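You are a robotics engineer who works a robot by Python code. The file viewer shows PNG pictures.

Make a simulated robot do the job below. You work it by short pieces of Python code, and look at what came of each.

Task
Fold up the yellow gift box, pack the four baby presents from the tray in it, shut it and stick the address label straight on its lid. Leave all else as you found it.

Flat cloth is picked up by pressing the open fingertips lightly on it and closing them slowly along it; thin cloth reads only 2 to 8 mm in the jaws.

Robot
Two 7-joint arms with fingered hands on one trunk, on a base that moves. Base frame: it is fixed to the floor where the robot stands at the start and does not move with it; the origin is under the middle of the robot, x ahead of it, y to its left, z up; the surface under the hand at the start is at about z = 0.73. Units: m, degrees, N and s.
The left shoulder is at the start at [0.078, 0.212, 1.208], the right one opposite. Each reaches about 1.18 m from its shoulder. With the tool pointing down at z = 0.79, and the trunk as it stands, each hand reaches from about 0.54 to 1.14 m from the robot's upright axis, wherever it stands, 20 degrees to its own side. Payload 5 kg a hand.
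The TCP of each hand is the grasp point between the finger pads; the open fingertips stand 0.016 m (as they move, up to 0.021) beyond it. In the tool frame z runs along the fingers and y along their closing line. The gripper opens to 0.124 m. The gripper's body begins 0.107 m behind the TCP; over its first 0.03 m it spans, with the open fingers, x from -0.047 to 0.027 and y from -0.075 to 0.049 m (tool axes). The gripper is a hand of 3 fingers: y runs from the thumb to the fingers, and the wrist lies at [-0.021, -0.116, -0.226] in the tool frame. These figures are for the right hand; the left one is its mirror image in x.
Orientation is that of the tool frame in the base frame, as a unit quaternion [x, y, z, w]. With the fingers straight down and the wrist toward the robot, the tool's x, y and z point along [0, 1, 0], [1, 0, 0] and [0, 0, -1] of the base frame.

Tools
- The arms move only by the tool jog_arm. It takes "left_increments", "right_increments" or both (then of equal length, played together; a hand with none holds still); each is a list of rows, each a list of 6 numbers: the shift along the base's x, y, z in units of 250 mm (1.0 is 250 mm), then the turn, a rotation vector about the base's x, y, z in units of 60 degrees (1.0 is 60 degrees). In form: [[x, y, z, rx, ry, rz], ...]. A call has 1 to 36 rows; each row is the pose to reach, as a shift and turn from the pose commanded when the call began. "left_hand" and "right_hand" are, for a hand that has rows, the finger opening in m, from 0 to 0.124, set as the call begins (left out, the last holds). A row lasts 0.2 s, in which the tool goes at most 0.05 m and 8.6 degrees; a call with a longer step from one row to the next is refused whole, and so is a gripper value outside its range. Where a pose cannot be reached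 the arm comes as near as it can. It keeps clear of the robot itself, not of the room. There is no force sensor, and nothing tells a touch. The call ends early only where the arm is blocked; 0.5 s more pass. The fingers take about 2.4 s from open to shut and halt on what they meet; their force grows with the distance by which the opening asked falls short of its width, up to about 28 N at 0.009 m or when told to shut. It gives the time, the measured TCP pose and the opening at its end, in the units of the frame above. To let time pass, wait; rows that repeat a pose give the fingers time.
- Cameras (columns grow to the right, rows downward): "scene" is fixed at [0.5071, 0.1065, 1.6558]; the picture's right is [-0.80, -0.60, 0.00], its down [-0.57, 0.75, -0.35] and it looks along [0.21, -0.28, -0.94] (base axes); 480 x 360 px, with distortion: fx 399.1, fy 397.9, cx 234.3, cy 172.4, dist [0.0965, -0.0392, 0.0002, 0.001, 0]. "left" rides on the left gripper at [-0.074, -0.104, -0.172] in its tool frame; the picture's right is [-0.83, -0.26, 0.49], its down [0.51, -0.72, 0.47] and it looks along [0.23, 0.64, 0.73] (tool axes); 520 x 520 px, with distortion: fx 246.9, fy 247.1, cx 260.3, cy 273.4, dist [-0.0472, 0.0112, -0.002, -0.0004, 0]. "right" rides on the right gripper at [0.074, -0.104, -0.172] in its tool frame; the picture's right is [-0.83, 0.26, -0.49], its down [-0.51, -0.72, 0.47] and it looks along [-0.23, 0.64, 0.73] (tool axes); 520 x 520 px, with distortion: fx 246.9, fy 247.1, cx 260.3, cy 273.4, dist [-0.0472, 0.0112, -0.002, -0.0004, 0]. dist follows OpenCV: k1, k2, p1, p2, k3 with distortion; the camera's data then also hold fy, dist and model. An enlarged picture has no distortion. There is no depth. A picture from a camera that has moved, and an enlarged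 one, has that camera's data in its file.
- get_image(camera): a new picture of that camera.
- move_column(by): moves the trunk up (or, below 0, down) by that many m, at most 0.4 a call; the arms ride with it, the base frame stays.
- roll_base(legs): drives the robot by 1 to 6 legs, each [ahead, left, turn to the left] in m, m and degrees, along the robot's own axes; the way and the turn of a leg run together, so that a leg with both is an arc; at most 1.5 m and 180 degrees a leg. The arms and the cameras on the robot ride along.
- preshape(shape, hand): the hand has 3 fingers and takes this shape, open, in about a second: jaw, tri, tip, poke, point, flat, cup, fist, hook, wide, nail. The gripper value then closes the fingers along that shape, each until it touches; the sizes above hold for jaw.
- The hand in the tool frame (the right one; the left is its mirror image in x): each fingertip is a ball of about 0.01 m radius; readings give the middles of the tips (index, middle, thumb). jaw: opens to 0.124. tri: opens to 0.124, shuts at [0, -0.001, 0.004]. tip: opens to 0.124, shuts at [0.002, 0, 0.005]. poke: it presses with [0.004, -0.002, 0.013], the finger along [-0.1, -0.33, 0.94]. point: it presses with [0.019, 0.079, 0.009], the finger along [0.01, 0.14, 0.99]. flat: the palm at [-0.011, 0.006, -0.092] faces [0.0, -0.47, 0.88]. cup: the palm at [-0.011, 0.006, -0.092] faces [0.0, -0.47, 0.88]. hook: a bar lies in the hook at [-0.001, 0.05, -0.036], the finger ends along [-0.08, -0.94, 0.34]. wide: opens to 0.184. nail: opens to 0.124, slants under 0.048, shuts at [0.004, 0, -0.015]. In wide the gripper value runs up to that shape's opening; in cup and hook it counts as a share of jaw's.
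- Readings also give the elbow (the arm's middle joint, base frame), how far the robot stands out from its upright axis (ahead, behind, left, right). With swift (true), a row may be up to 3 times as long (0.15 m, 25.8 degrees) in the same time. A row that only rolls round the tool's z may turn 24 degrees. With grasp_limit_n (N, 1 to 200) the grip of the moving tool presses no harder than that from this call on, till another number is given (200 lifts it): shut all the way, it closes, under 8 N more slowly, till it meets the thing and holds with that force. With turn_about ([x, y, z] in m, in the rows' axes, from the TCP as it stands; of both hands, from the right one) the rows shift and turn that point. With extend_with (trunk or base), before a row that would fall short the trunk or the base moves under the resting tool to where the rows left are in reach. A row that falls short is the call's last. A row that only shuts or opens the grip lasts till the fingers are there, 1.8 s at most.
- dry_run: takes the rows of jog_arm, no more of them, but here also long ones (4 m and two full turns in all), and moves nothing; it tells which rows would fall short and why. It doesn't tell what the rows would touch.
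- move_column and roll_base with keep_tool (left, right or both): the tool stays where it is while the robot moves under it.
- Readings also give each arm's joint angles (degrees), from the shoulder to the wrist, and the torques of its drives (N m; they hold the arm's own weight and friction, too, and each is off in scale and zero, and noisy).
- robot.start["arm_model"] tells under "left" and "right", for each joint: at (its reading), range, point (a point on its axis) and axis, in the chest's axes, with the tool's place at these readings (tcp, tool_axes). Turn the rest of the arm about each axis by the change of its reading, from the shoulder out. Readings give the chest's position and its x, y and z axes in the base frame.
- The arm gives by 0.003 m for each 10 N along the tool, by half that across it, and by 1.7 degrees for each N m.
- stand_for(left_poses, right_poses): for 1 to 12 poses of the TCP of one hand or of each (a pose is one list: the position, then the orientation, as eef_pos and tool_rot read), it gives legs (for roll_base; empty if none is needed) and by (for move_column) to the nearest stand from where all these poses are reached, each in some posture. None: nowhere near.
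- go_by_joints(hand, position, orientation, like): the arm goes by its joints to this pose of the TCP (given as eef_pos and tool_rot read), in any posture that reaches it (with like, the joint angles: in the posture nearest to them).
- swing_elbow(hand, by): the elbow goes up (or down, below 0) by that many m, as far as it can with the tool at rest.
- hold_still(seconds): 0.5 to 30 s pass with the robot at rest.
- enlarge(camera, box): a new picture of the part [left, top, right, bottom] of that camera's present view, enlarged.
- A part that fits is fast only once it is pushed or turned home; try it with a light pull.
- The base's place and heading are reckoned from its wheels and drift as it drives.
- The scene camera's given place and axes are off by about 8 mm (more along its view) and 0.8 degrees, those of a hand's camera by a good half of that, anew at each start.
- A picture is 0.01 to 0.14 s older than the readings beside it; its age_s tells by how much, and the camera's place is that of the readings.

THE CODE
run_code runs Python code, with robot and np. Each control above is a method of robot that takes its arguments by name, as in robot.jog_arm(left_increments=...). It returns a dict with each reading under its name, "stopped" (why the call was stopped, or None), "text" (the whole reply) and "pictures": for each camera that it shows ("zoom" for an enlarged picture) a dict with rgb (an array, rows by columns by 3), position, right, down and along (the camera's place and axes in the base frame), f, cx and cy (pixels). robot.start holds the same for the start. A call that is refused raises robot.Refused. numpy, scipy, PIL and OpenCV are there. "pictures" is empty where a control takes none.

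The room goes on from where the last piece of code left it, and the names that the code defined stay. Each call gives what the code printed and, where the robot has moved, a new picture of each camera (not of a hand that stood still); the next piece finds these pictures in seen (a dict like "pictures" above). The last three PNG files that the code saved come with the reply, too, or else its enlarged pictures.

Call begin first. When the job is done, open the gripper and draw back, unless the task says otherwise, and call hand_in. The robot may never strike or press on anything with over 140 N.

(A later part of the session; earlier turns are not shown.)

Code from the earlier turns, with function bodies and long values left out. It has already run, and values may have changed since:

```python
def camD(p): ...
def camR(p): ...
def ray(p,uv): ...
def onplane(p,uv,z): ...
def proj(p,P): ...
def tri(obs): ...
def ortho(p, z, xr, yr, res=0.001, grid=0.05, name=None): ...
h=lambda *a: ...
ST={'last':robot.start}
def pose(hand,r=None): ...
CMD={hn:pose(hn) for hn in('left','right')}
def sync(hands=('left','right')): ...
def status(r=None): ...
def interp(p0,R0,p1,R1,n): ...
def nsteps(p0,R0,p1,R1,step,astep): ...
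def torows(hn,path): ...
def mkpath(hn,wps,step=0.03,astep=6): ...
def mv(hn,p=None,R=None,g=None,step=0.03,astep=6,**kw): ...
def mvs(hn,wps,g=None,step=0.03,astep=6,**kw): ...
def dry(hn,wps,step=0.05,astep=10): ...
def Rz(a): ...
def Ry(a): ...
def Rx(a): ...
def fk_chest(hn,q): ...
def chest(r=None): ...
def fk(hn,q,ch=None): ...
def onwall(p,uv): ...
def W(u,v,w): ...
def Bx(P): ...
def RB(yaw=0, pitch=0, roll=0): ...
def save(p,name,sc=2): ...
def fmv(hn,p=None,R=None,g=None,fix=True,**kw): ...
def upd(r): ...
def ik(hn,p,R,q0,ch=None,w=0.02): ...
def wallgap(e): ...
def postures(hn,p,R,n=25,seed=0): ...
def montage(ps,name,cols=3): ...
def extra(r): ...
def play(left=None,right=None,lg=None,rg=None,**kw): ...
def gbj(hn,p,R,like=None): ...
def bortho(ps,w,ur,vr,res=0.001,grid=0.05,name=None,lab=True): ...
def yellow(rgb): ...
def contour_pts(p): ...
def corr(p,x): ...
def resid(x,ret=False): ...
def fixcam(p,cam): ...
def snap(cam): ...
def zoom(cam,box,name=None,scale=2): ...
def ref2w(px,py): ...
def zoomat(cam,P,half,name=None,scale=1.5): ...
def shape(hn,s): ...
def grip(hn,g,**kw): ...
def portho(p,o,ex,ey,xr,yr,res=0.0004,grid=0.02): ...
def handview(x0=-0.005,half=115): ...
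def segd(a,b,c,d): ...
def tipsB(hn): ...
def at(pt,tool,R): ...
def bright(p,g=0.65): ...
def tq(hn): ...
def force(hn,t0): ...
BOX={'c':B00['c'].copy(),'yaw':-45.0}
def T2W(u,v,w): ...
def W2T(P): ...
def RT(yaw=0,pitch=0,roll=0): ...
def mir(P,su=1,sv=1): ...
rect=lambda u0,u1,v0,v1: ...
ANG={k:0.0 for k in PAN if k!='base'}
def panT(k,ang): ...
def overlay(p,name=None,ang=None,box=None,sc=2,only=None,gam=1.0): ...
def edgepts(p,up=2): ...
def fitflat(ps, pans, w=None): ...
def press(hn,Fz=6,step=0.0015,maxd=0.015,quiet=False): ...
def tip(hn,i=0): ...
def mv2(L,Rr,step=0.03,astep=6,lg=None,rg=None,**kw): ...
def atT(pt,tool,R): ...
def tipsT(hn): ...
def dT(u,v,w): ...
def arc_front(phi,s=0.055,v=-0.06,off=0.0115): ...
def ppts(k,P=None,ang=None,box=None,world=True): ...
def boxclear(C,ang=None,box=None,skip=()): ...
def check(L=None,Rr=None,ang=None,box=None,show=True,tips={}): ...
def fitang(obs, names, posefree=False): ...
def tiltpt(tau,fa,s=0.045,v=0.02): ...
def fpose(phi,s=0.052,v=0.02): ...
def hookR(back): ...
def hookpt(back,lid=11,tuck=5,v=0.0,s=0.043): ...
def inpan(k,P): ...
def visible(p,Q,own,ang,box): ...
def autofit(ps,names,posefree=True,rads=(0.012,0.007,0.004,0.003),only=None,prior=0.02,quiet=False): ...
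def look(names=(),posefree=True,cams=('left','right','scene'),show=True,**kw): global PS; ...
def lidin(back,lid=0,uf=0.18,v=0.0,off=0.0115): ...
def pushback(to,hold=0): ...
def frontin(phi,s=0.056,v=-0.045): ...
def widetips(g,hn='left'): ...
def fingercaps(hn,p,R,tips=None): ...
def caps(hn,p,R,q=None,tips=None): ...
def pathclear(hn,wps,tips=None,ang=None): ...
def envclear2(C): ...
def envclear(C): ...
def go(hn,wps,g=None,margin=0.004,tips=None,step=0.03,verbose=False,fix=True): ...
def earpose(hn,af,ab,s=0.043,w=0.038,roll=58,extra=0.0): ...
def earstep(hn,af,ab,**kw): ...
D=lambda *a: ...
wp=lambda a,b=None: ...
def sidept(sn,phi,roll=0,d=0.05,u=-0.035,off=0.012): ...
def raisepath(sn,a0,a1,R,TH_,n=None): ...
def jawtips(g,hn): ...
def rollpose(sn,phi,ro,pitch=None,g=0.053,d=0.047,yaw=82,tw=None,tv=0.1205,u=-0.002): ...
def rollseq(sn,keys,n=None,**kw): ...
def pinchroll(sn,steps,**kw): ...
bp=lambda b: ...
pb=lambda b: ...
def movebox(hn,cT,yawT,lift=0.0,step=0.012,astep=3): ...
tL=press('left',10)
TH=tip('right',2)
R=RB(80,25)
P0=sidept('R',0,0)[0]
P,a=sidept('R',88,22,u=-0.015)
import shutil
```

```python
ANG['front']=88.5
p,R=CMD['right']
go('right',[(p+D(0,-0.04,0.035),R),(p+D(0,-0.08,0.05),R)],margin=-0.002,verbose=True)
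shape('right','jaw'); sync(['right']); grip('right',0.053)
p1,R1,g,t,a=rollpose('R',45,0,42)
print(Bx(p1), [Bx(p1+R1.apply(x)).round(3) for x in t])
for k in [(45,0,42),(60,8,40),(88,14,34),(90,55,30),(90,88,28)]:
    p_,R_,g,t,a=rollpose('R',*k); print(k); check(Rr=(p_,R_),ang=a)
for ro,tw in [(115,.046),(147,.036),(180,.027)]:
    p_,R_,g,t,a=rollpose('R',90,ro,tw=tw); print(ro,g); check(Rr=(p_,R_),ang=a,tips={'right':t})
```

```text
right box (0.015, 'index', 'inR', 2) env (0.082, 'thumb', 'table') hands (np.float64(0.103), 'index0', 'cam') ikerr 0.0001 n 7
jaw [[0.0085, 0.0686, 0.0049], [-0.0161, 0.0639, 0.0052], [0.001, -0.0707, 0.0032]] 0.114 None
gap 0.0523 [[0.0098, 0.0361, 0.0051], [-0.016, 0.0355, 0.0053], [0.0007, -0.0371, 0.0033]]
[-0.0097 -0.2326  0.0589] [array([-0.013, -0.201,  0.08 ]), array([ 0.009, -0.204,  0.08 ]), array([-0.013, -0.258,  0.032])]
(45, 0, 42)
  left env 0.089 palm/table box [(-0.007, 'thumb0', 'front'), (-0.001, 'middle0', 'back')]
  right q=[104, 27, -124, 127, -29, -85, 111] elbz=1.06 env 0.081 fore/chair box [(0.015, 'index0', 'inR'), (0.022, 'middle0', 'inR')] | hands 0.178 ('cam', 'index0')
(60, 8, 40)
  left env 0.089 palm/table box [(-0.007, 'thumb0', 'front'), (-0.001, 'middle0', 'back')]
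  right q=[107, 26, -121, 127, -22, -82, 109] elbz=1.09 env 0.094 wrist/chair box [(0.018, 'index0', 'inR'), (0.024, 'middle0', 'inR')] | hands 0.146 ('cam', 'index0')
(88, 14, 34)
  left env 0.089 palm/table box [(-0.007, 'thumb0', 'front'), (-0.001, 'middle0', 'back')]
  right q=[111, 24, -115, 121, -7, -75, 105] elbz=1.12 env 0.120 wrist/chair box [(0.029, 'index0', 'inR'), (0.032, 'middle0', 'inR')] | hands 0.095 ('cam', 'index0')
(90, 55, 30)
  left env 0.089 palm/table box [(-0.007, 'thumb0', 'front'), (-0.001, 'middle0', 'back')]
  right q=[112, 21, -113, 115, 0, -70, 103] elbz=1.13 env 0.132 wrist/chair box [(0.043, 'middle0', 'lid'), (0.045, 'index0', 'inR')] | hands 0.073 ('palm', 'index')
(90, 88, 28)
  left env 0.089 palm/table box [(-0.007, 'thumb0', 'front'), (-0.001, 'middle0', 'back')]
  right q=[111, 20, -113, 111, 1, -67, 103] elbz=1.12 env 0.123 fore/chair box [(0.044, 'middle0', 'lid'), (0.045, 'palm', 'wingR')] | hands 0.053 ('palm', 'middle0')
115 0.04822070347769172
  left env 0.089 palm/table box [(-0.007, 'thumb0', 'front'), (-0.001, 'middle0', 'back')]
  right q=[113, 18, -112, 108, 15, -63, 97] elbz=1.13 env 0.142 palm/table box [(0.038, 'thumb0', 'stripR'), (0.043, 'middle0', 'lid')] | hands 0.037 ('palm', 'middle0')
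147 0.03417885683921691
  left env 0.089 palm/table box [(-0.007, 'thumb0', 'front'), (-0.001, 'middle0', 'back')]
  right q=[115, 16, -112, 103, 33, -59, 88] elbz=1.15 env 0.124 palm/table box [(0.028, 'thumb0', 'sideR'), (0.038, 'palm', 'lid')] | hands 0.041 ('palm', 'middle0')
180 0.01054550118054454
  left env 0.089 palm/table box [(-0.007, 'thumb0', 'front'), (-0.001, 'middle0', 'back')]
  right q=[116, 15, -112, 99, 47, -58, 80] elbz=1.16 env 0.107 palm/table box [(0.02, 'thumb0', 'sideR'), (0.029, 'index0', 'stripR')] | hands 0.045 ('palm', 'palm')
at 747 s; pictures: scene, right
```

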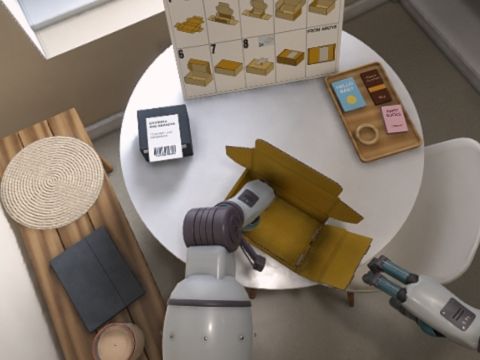

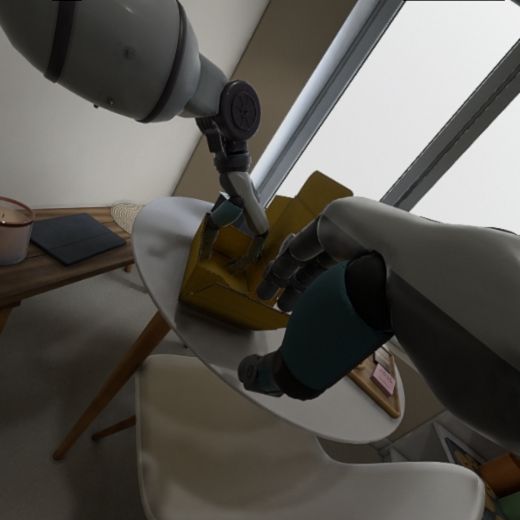

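```python
p1,R1,g,t,a=rollpose('R',45,0,42)
go('right',[(p1+D(0,-0.06,0.03),R1),(p1+D(0,-0.03,0.0),R1),(p1,R1)],margin=0.002,verbose=True)
play(right=rollseq('R',[(45,0,42),(60,8,40),(88,14,34),(90,55,30)]))
ANG.update(sideR=90,stripR=27,inR=28)
look(['front','back','lid','wingR','sideR','inR'],prior=0.1)
print(tipsB('right'), force('left',tL))
```

```text
right box (0.001, 'middle', 'inR', 8) env (0.047, 'thumb', 'table') hands (np.float64(0.178), 'index0', 'cam') ikerr 0.0001 n 9
Traceback (most recent call last):
  File "code107", line 2, in <module>
    go('right',[(p1+D(0,-0.06,0.03),R1),(p1+D(0,-0.03,0.0),R1),(p1,R1)],margin=0.002,verbose=True)
    ~~^^^^^^^^^^^^^^^^^^^^^^^^^^^^^^^^^^^^^^^^^^^^^^^^^^^^^^^^^^^^^^^^^^^^^^^^^^^^^^^^^^^^^^^^^^^^
  File "code71", line 35, in go
    if wb[0]<margin or we[0]<0.004 or wh[0]<0.008 or emax>0.004: raise RuntimeError('path not clear')
                                                                 ^^^^^^^^^^^^^^^^^^^^^^^^^^^^^^^^^^^^
RuntimeError: path not clear
at 747 s; pictures: none, as the robot has not moved
```

```python
go('right',[(p1+D(0,-0.06,0.03),R1),(p1+D(0,-0.03,0.0),R1),(p1,R1)],margin=-0.002,verbose=True)
play(right=rollseq('R',[(45,0,42),(60,8,40),(88,14,34),(90,55,30)]))
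ANG.update(sideR=90,stripR=27,inR=28)
look(['front','back','lid','wingR','sideR','inR'],prior=0.1)
print(tipsB('right'), force('left',tL))
```

```text
right box (0.001, 'middle', 'inR', 8) env (0.047, 'thumb', 'table') hands (np.float64(0.178), 'index0', 'cam') ikerr 0.0001 n 9
{'front': 90.4, 'back': 86.5, 'lid': 4.6, 'wingR': -0.6, 'sideR': 91.4, 'inR': 25.8} T [-0.0306  0.0398] -41.76 n 500 med mm 0.71
[[-0.0112 -0.0682  0.1142]
 [ 0.0128 -0.0726  0.1137]
 [-0.0126 -0.1333  0.0788]] [-1.   0.9 13.9]
at 754 s; pictures: scene, right, a.png
```

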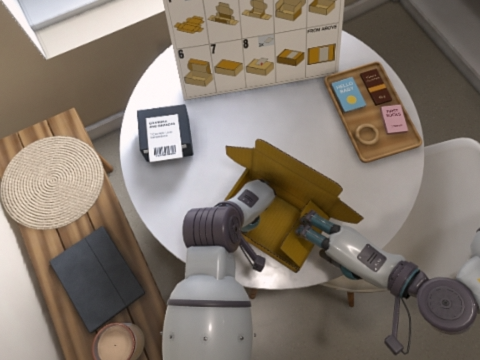

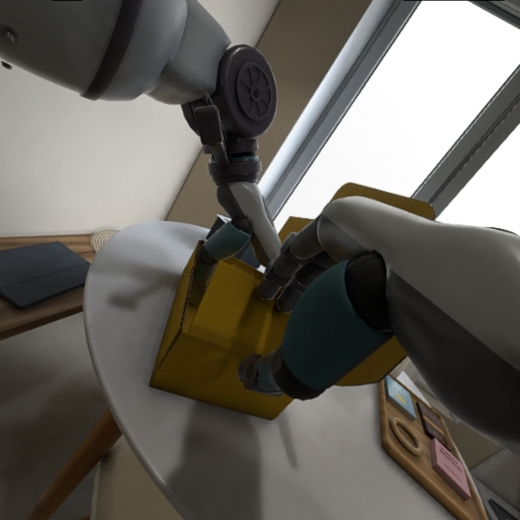

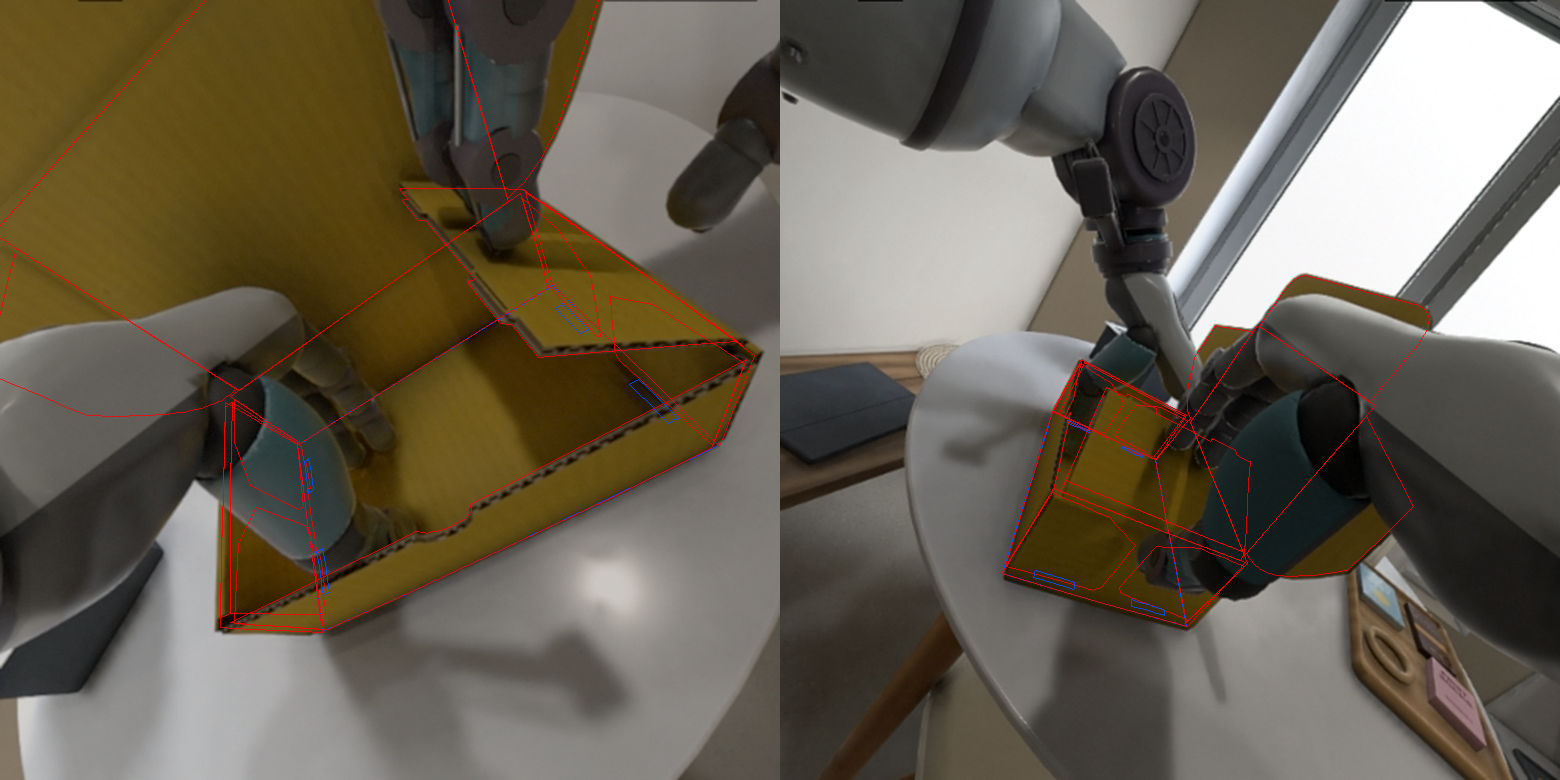

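```python
play(right=rollseq('R',[(90,55,30),(90,88,28)]))
ST['rightg']=0.053
pinchroll('R',[(100,.05),(115,.046)])
ANG.update(sideR=90,stripR=57,inR=58)
look(['front','back','sideR','inR'],prior=0.1)
print(tipsB('right'), force('left',tL))
```

```text
100 0.0516 0.0534 [[-0.0522, 0.0813], [-0.1196, 0.0506]]
115 0.0482 0.0438 [[-0.0578, 0.068], [-0.1182, 0.0509]]
{'front': 91.0, 'back': 86.3, 'sideR': 92.2, 'inR': 49.8} T [-0.0302  0.0408] -41.92 n 535 med mm 0.78
[[-0.0119 -0.0588  0.068 ]
 [ 0.0119 -0.0612  0.07  ]
 [-0.0119 -0.1193  0.0509]] [ 0.7  1.4 13.6]
at 758 s; pictures: scene, right, a.png
```

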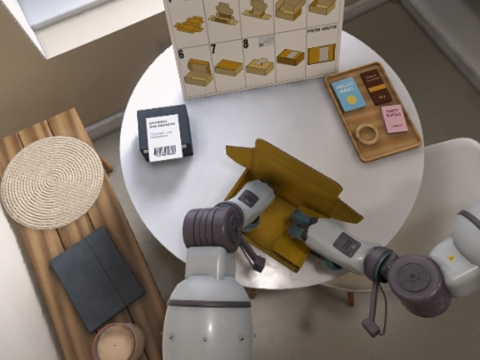

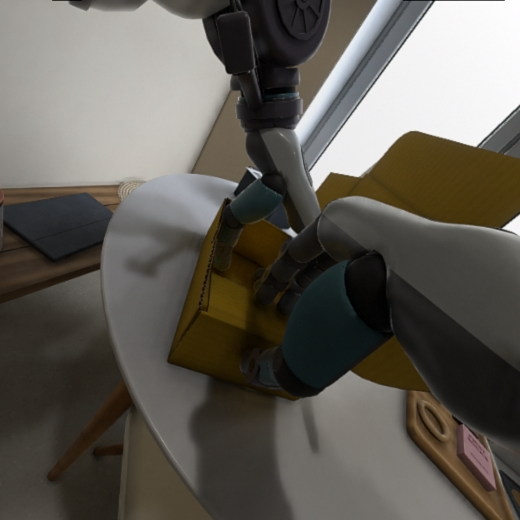

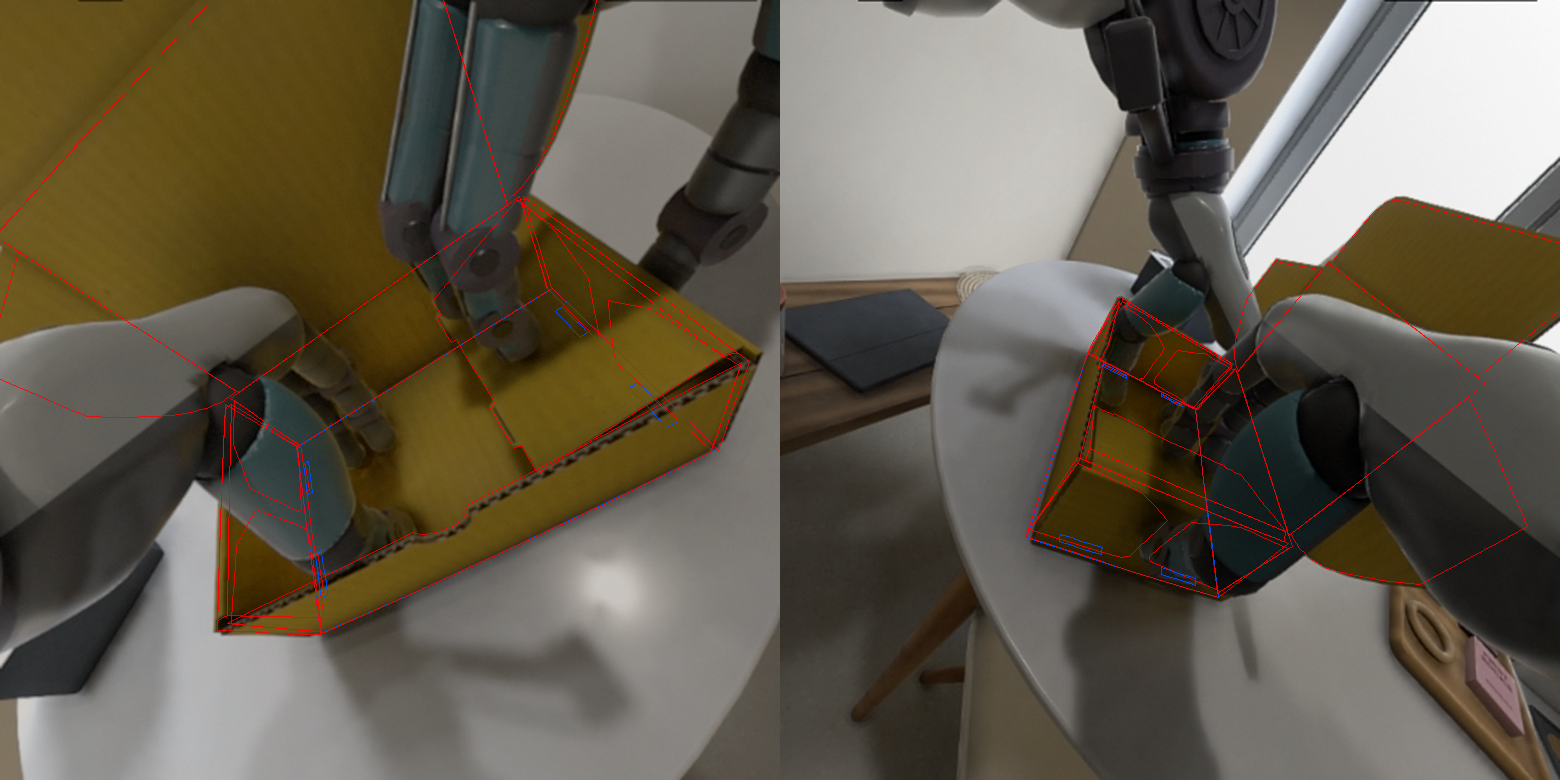

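```python
pinchroll('R',[(135,.04),(147,.036),(158,.032),(168,.029),(180,.027)])
grip('right',0.004)
print(tipsB('right'), force('left',tL))
ANG.update(sideR=90,stripR=90,inR=90)
look(['front','back'],prior=0.1); shutil.copy('a.png','b.png')
grip('right',0.045)
robot.hold_still(seconds=0.5)
look(['front','back','sideR','inR'],prior=0.1)
```

```text
135 0.0406 0.0397 [[-0.0619, 0.0492], [-0.1195, 0.0422]]
147 0.0342 0.0344 [[-0.0703, 0.045], [-0.1158, 0.0397]]
158 0.0272 0.0268 [[-0.0792, 0.0378], [-0.1172, 0.0376]]
168 0.02 0.0257 [[-0.0804, 0.0327], [-0.1157, 0.0329]]
180 0.0105 0.0211 [[-0.0826, 0.0329], [-0.1177, 0.035]]
gap 0.0211 [[0.0089, 0.0159, 0.0042], [-0.0151, 0.0222, 0.0045], [-0.0007, -0.0183, 0.0036]]
[[-0.0134 -0.083   0.0329]
 [ 0.0112 -0.0799  0.0323]
 [-0.0084 -0.1181  0.035 ]] [ 1.   1.  13.8]
{'front': 90.7, 'back': 86.2} T [-0.0295  0.0418] -41.84 n 463 med mm 0.93
gap 0.0465 [[0.0083, 0.031, 0.0047], [-0.016, 0.0351, 0.0048], [0.0001, -0.0334, 0.0031]]
{'front': 91.0, 'back': 86.0, 'sideR': 91.9, 'inR': 83.3} T [-0.0304  0.0413] -41.75 n 431 med mm 0.77
at 766 s; pictures: scene, right, b.png, a.png
```

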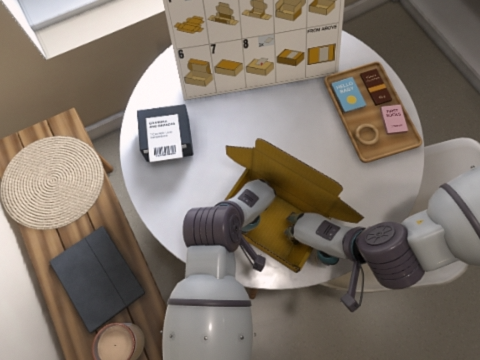

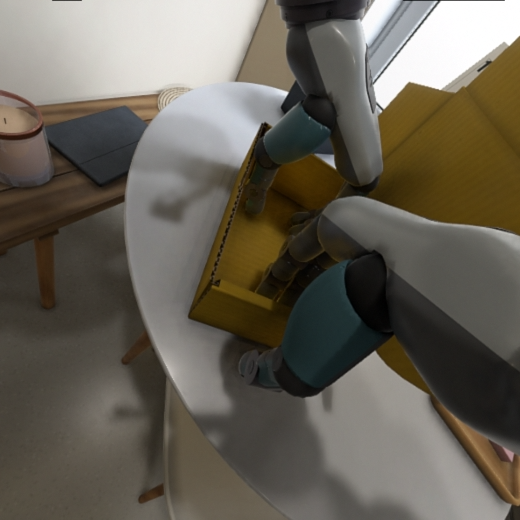

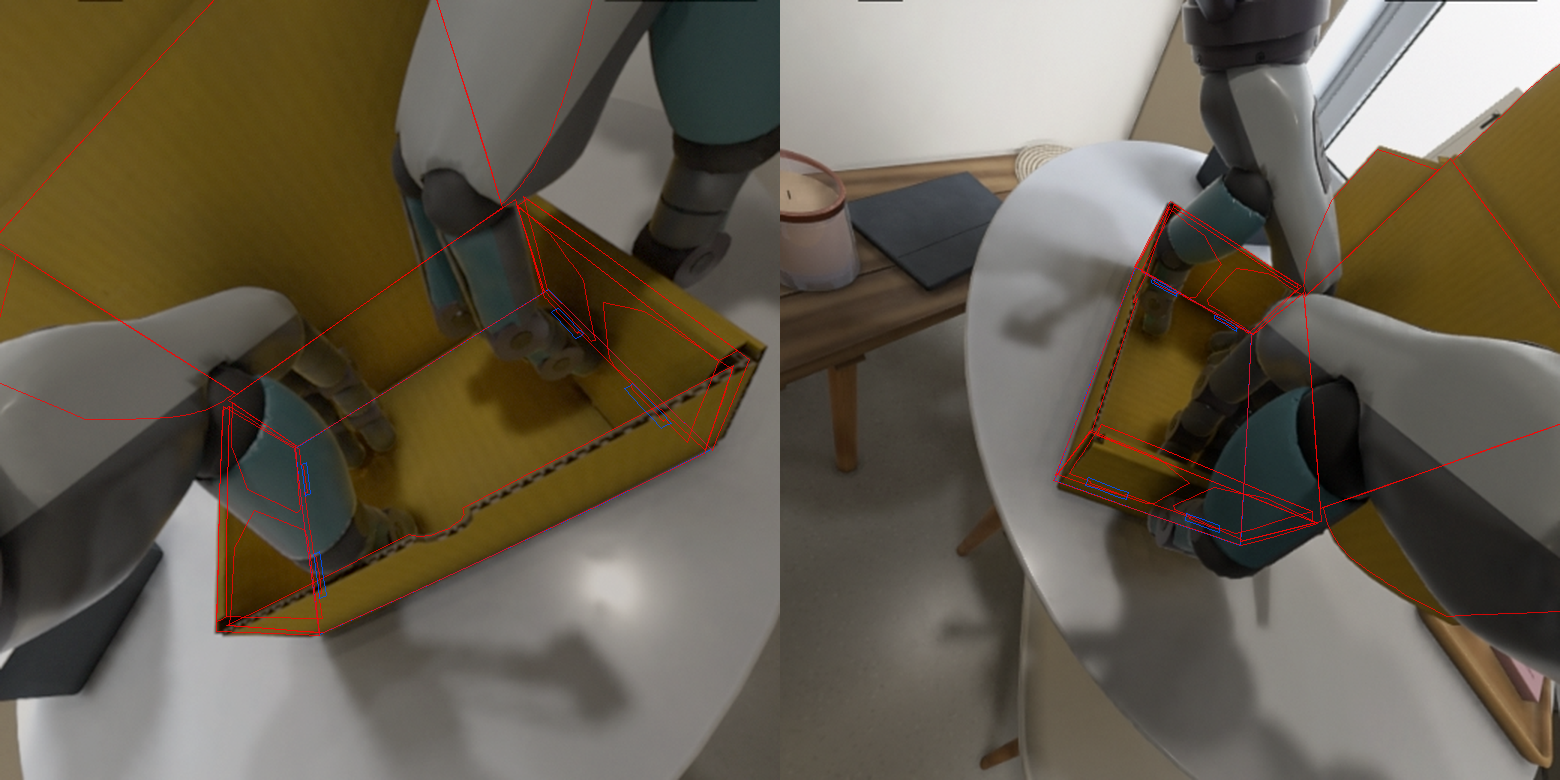

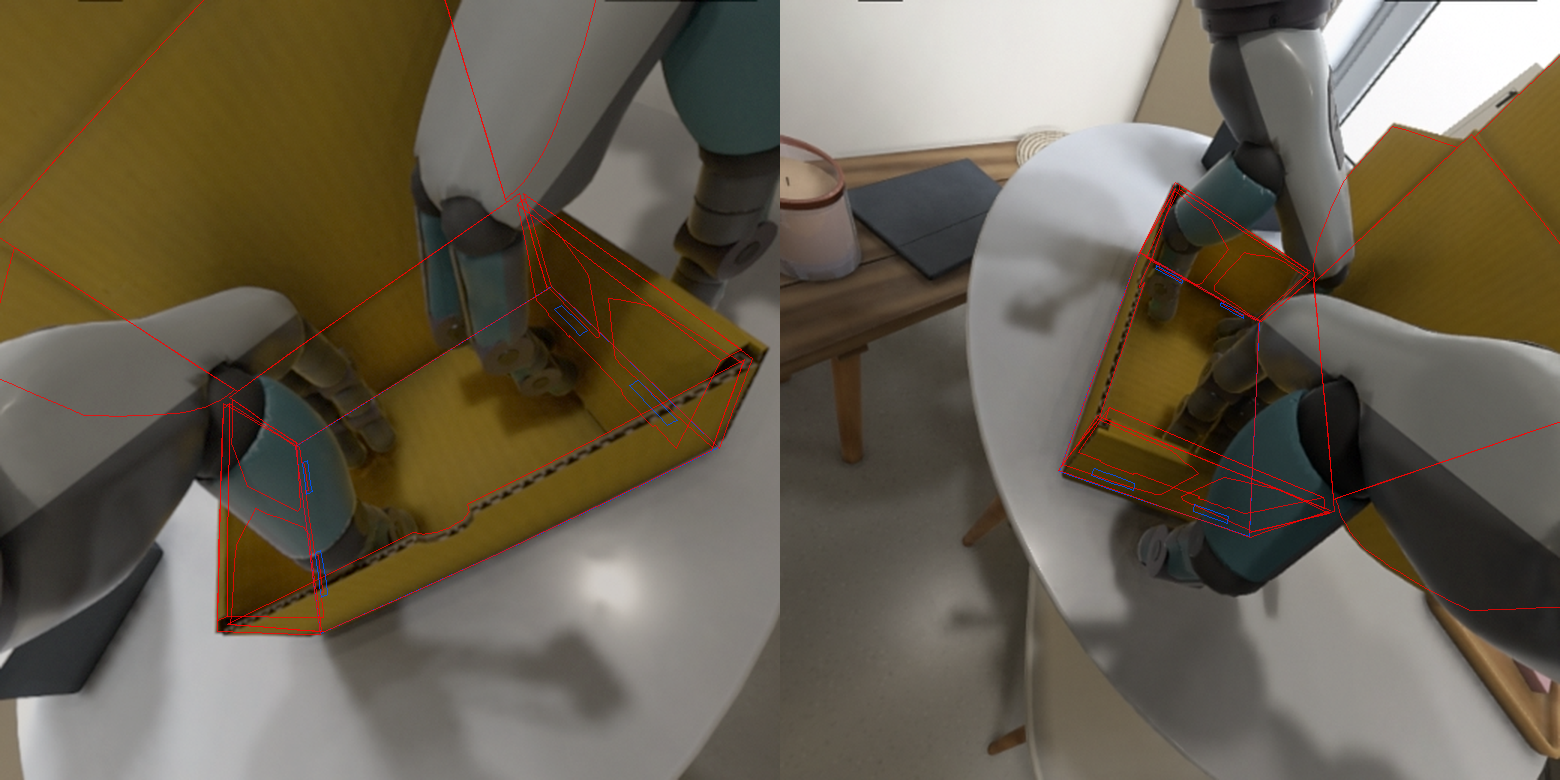

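```python
z1=zoomat('left',W(-0.01,-0.09,0.03),90,'a.png',2)
z2=zoomat('right',W(-0.05,-0.10,0.05),60,'b.png',2)
print(tipsB('right')); status()
```

```text
[[-0.0094 -0.0736  0.0218]
 [ 0.0152 -0.073   0.0213]
 [-0.0103 -0.1383  0.0274]]
left [ 0.6254 -0.1022  0.75  ] err [-0.0006  0.0033  0.0085] aerr [ 0.5 -0.1 -0.4] gap 0.0398 q [76.4, 43.0, -48.6, 81.8, 79.9, -62.8, -36.8] elb [0.3597 0.3536 0.9665] wallgap 0.339
right [ 0.481  -0.1146  0.7599] err [-0.0003 -0.002  -0.0017] aerr [ 0.2 -0.4  0. ] gap 0.0465 q [117.6, 14.4, -113.5, 99.5, 47.4, -56.0, 81.6] elb [ 0.1401 -0.455   1.1684] wallgap 1.163
t 765.8 stopped None
at 766 s; pictures: a.png, b.png
```

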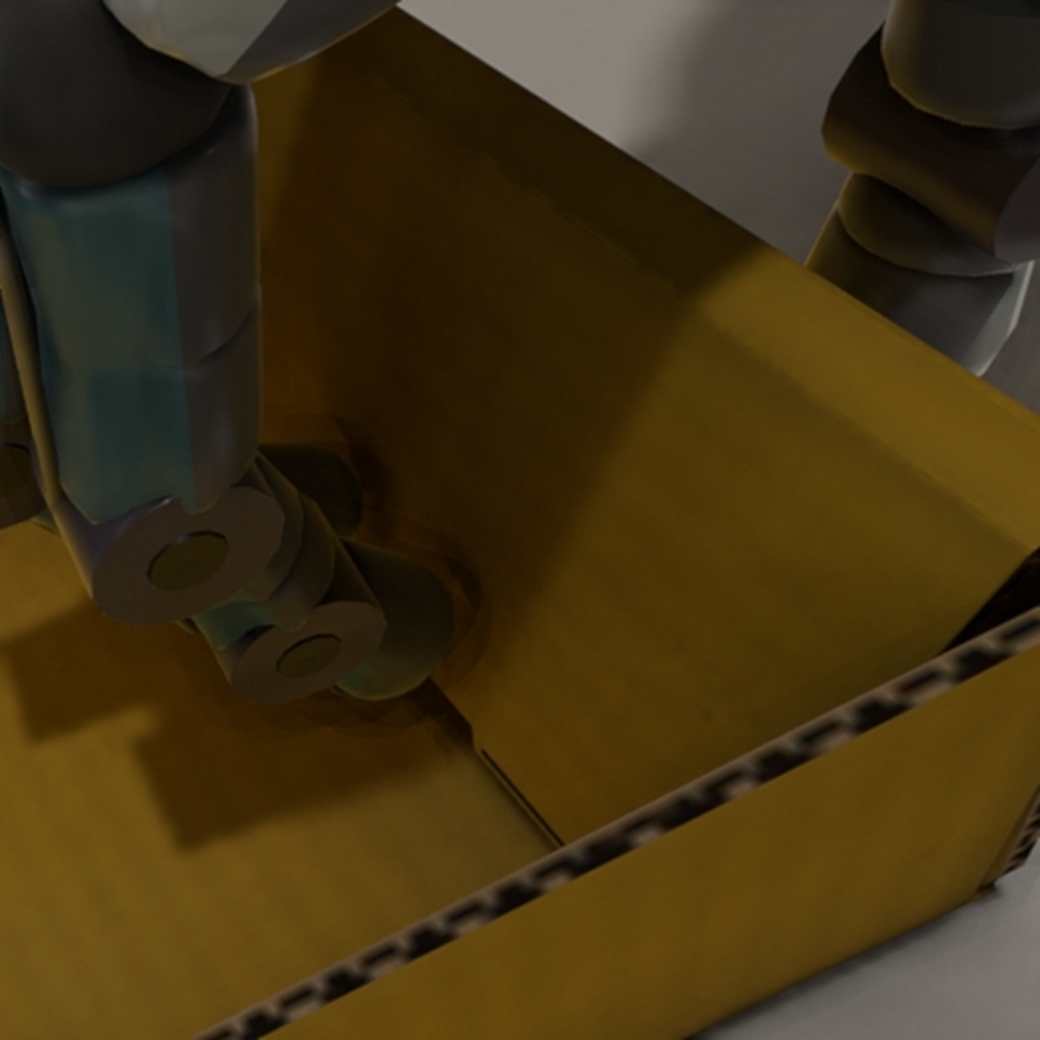

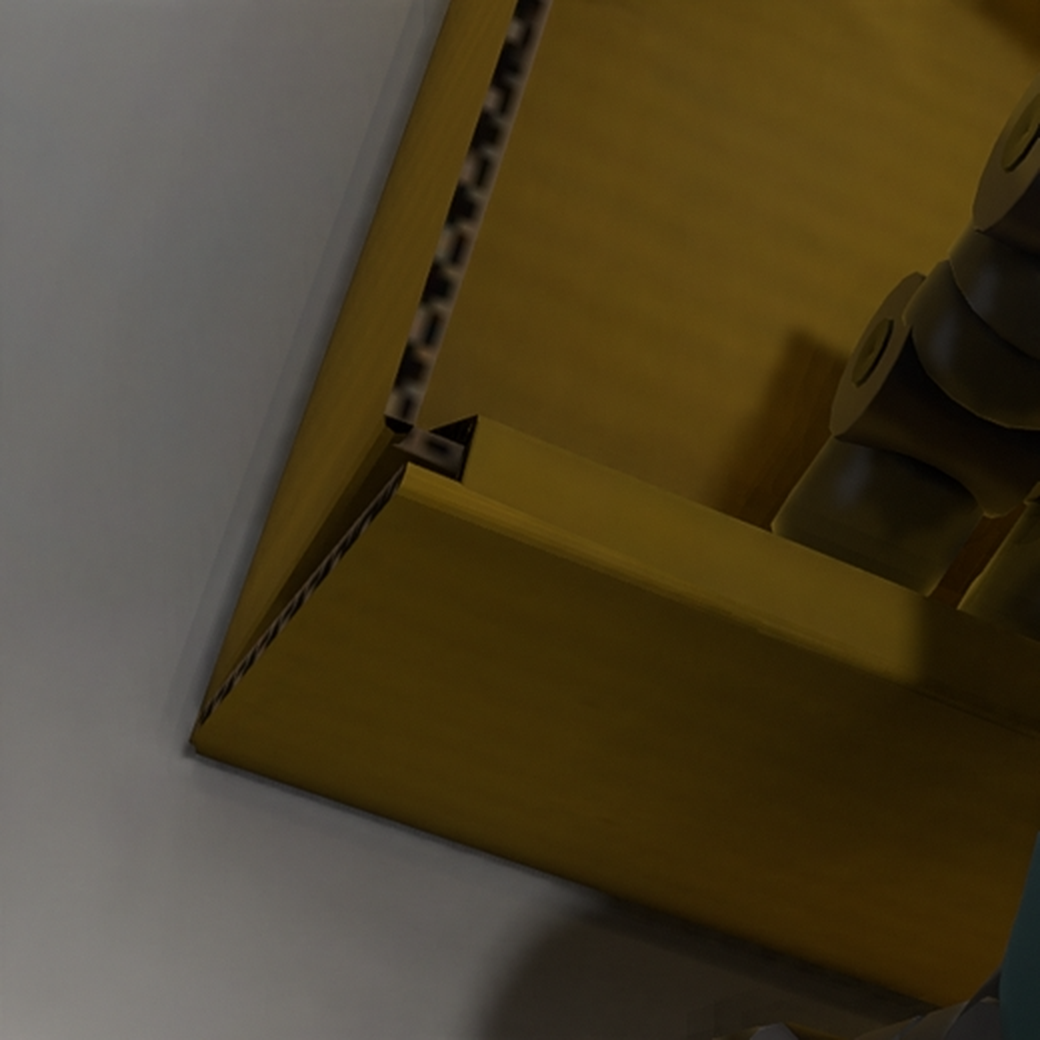

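```python
r=grip('right',0.004)
print(tipsB('right'), force('left',tL))
if r['right_finger_gap']>0.012:
    p,R=CMD['right']
    for k in (1,2,3):
        R2=Rz(BOX['yaw']+82)*Ry(-3*k)*Rz(-BOX['yaw']-82)*R
        r=mv('right',p+[0,0,0.001*k],R2)
        print(k,r['right_finger_gap'],tipsB('right').round(4).tolist(), force('left',tL))
        if r['right_finger_gap']<0.012: break
z1=zoomat('left',W(-0.01,-0.09,0.03),90,'a.png',1.5)
```

```text
gap 0.0246 [[0.0085, 0.023, 0.0044], [-0.0149, 0.0282, 0.0029], [0.0009, -0.0098, 0.0015]]
[[-0.0099 -0.0824  0.022 ]
 [ 0.014  -0.0805  0.023 ]
 [-0.0069 -0.1157  0.0269]] [-0.3  0.7 13.8]
1 0.0173 [[-0.0125, -0.0885, 0.0219], [0.0119, -0.0868, 0.0235], [-0.0072, -0.1123, 0.0258]] [ 0.1  4.1 11.7]
2 0.0167 [[-0.0112, -0.0874, 0.0243], [0.0132, -0.0857, 0.0261], [-0.006, -0.1113, 0.027]] [ 0.9  5.2 13.7]
3 0.0156 [[-0.0113, -0.0871, 0.0261], [0.0131, -0.0855, 0.0281], [-0.006, -0.1112, 0.0277]] [ 1.1  4.6 14.4]
at 771 s; pictures: scene, right, a.png
```

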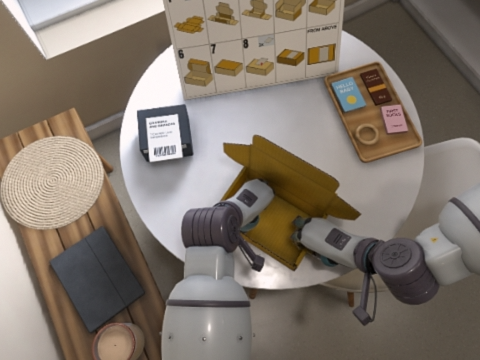

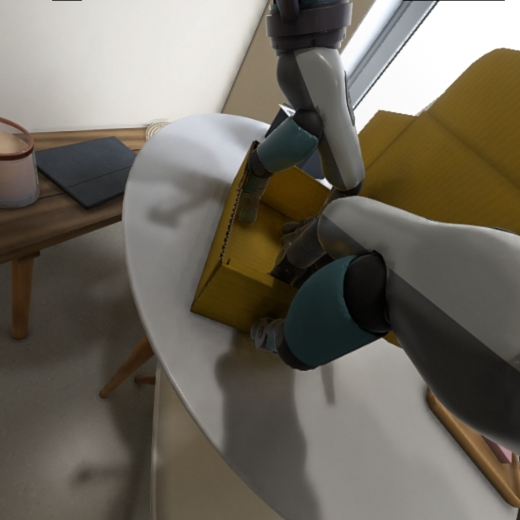

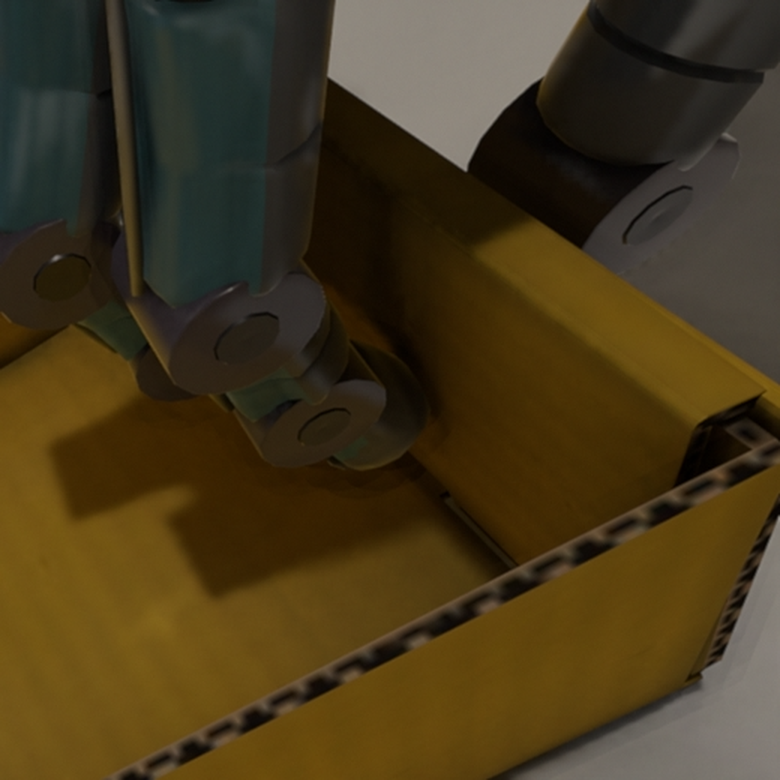

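```python
grip('right',0.05)
robot.hold_still(seconds=1.0)
ANG.update(sideR=90,stripR=90,inR=90)
BOX['c']=W(0,0.006,0)
look(['front','back','lid','sideR','inR'],prior=0.1)
z1=zoomat('left',W(-0.01,-0.09,0.03),90,'b.png',1.5)
print(tipsB('right'),tipsB('left'))
```

```text
gap 0.0542 [[0.0096, 0.0351, 0.0048], [-0.0157, 0.039, 0.0054], [0.0002, -0.0355, 0.0037]]
{'front': 90.2, 'back': 86.0, 'lid': 3.9, 'sideR': 90.7, 'inR': 88.4} T [-0.0255  0.0451] -41.68 n 452 med mm 0.74
[[-0.0115 -0.0731  0.0316]
 [ 0.0141 -0.0727  0.0313]
 [-0.012  -0.1441  0.0265]] [[ 0.0207  0.0256  0.0109]
 [ 0.0198  0.0492  0.011 ]
 [-0.0401  0.0341  0.0134]]
at 774 s; pictures: scene, right, a.png, b.png
```

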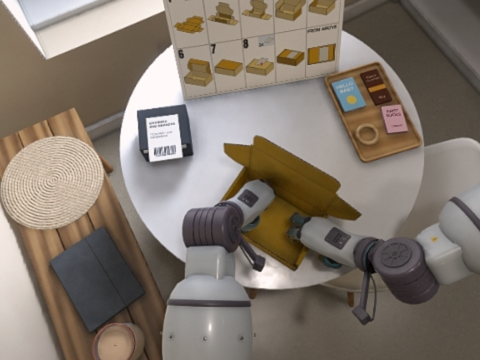

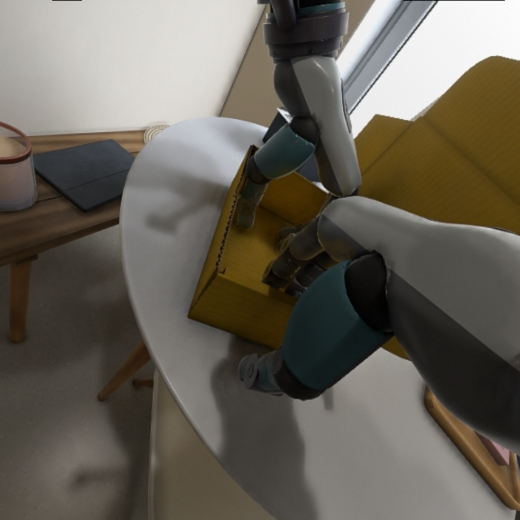

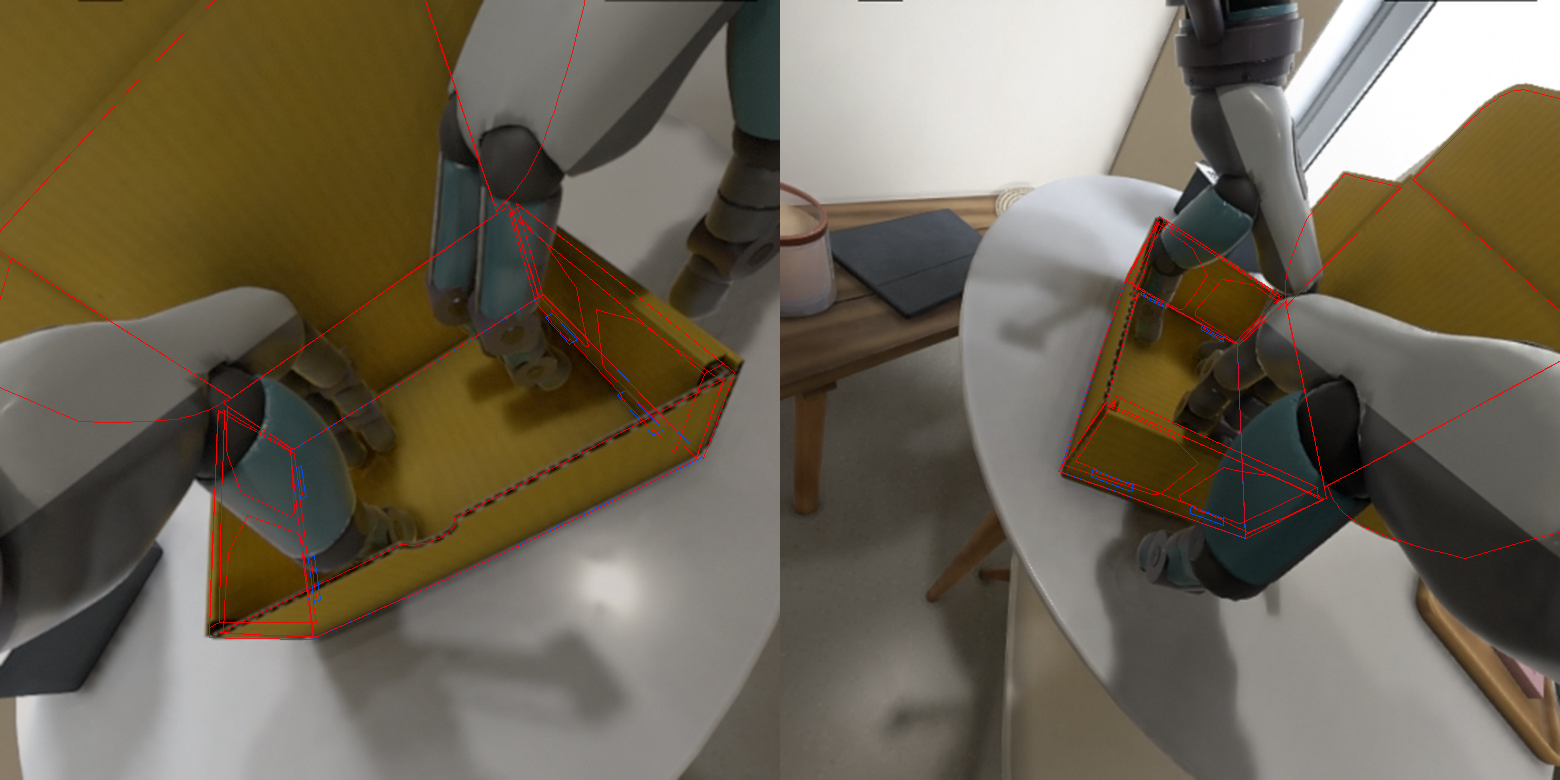

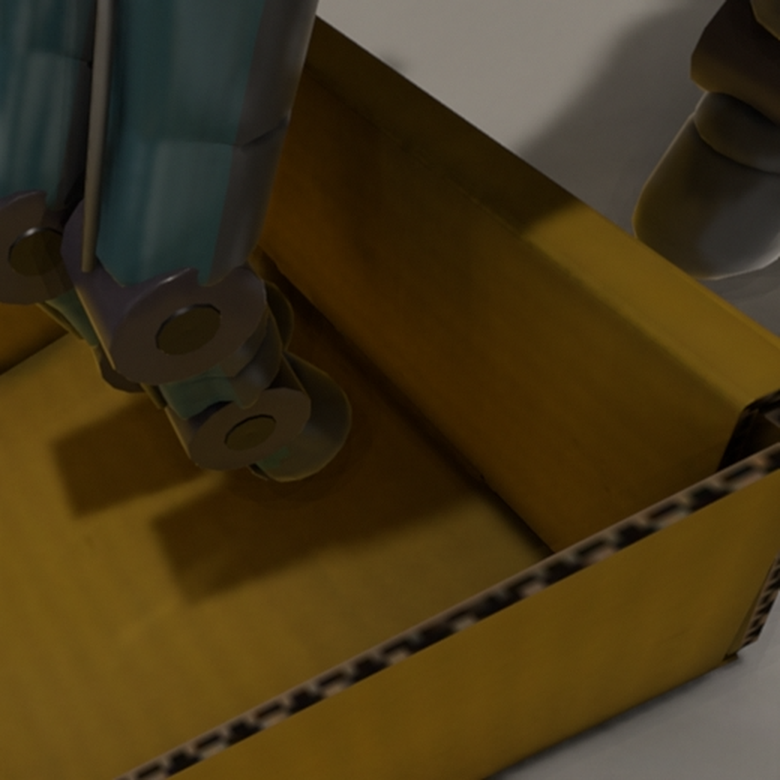

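```python
ANG.update(sideR=90,stripR=90,inR=90)
p,R=CMD['left']; mv('left',p+[0,0,0.013],R,step=0.005)
grip('left',0.015)
fmv('right',W(-0.002,-0.105,0.04),RB(90),step=0.01,astep=3)
grip('right',0.0,grasp_limit_n=15)
sync(['left'])
mvs('left',[(W(-0.012,0.035,0.05),RB(0)),(W(-0.02,0.035,0.11),RB(0)),(W(-0.10,0.06,0.20),RB(0,5))],step=0.02)
look(['front','back','lid','wingL','wingR'],prior=0.1)
print(tipsB('right')); status()
```

```text
gap 0.0145 [[-0.0096, 0.0174, 0.0046], [0.0159, 0.0167, 0.0044], [-0.0006, -0.0186, 0.0041]]
gap 0.0073 [[0.0072, 0.0096, 0.0046], [-0.0167, 0.0108, 0.0052], [0.0, -0.0154, 0.0032]]
{'front': 91.1, 'back': 86.9, 'lid': 3.0, 'wingL': 18.7, 'wingR': -2.0} T [-0.0264  0.0416] -42.07 n 587 med mm 0.65
[[-0.0111 -0.0916  0.035 ]
 [ 0.0119 -0.0909  0.0339]
 [-0.0033 -0.1167  0.0373]]
left [ 0.6466 -0.0112  0.9314] err [ 0.0001  0.0003 -0.0001] aerr [-0.2  0.3 -0. ] gap 0.0144 q [80.7, 54.7, -39.6, 89.7, 92.7, -71.4, -37.0] elb [0.3623 0.4337 1.0389] wallgap 0.265
right [ 0.4873 -0.119   0.771 ] err [-0.0001 -0.0001 -0.0005] aerr [-0.2 -0.  -0.4] gap 0.0059 q [119.7, 15.9, -115.8, 101.1, 43.7, -49.6, 78.5] elb [ 0.1338 -0.4657  1.186 ] wallgap 1.176
t 783.3 stopped None
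at 783 s; pictures: scene, right, left, a.png
```

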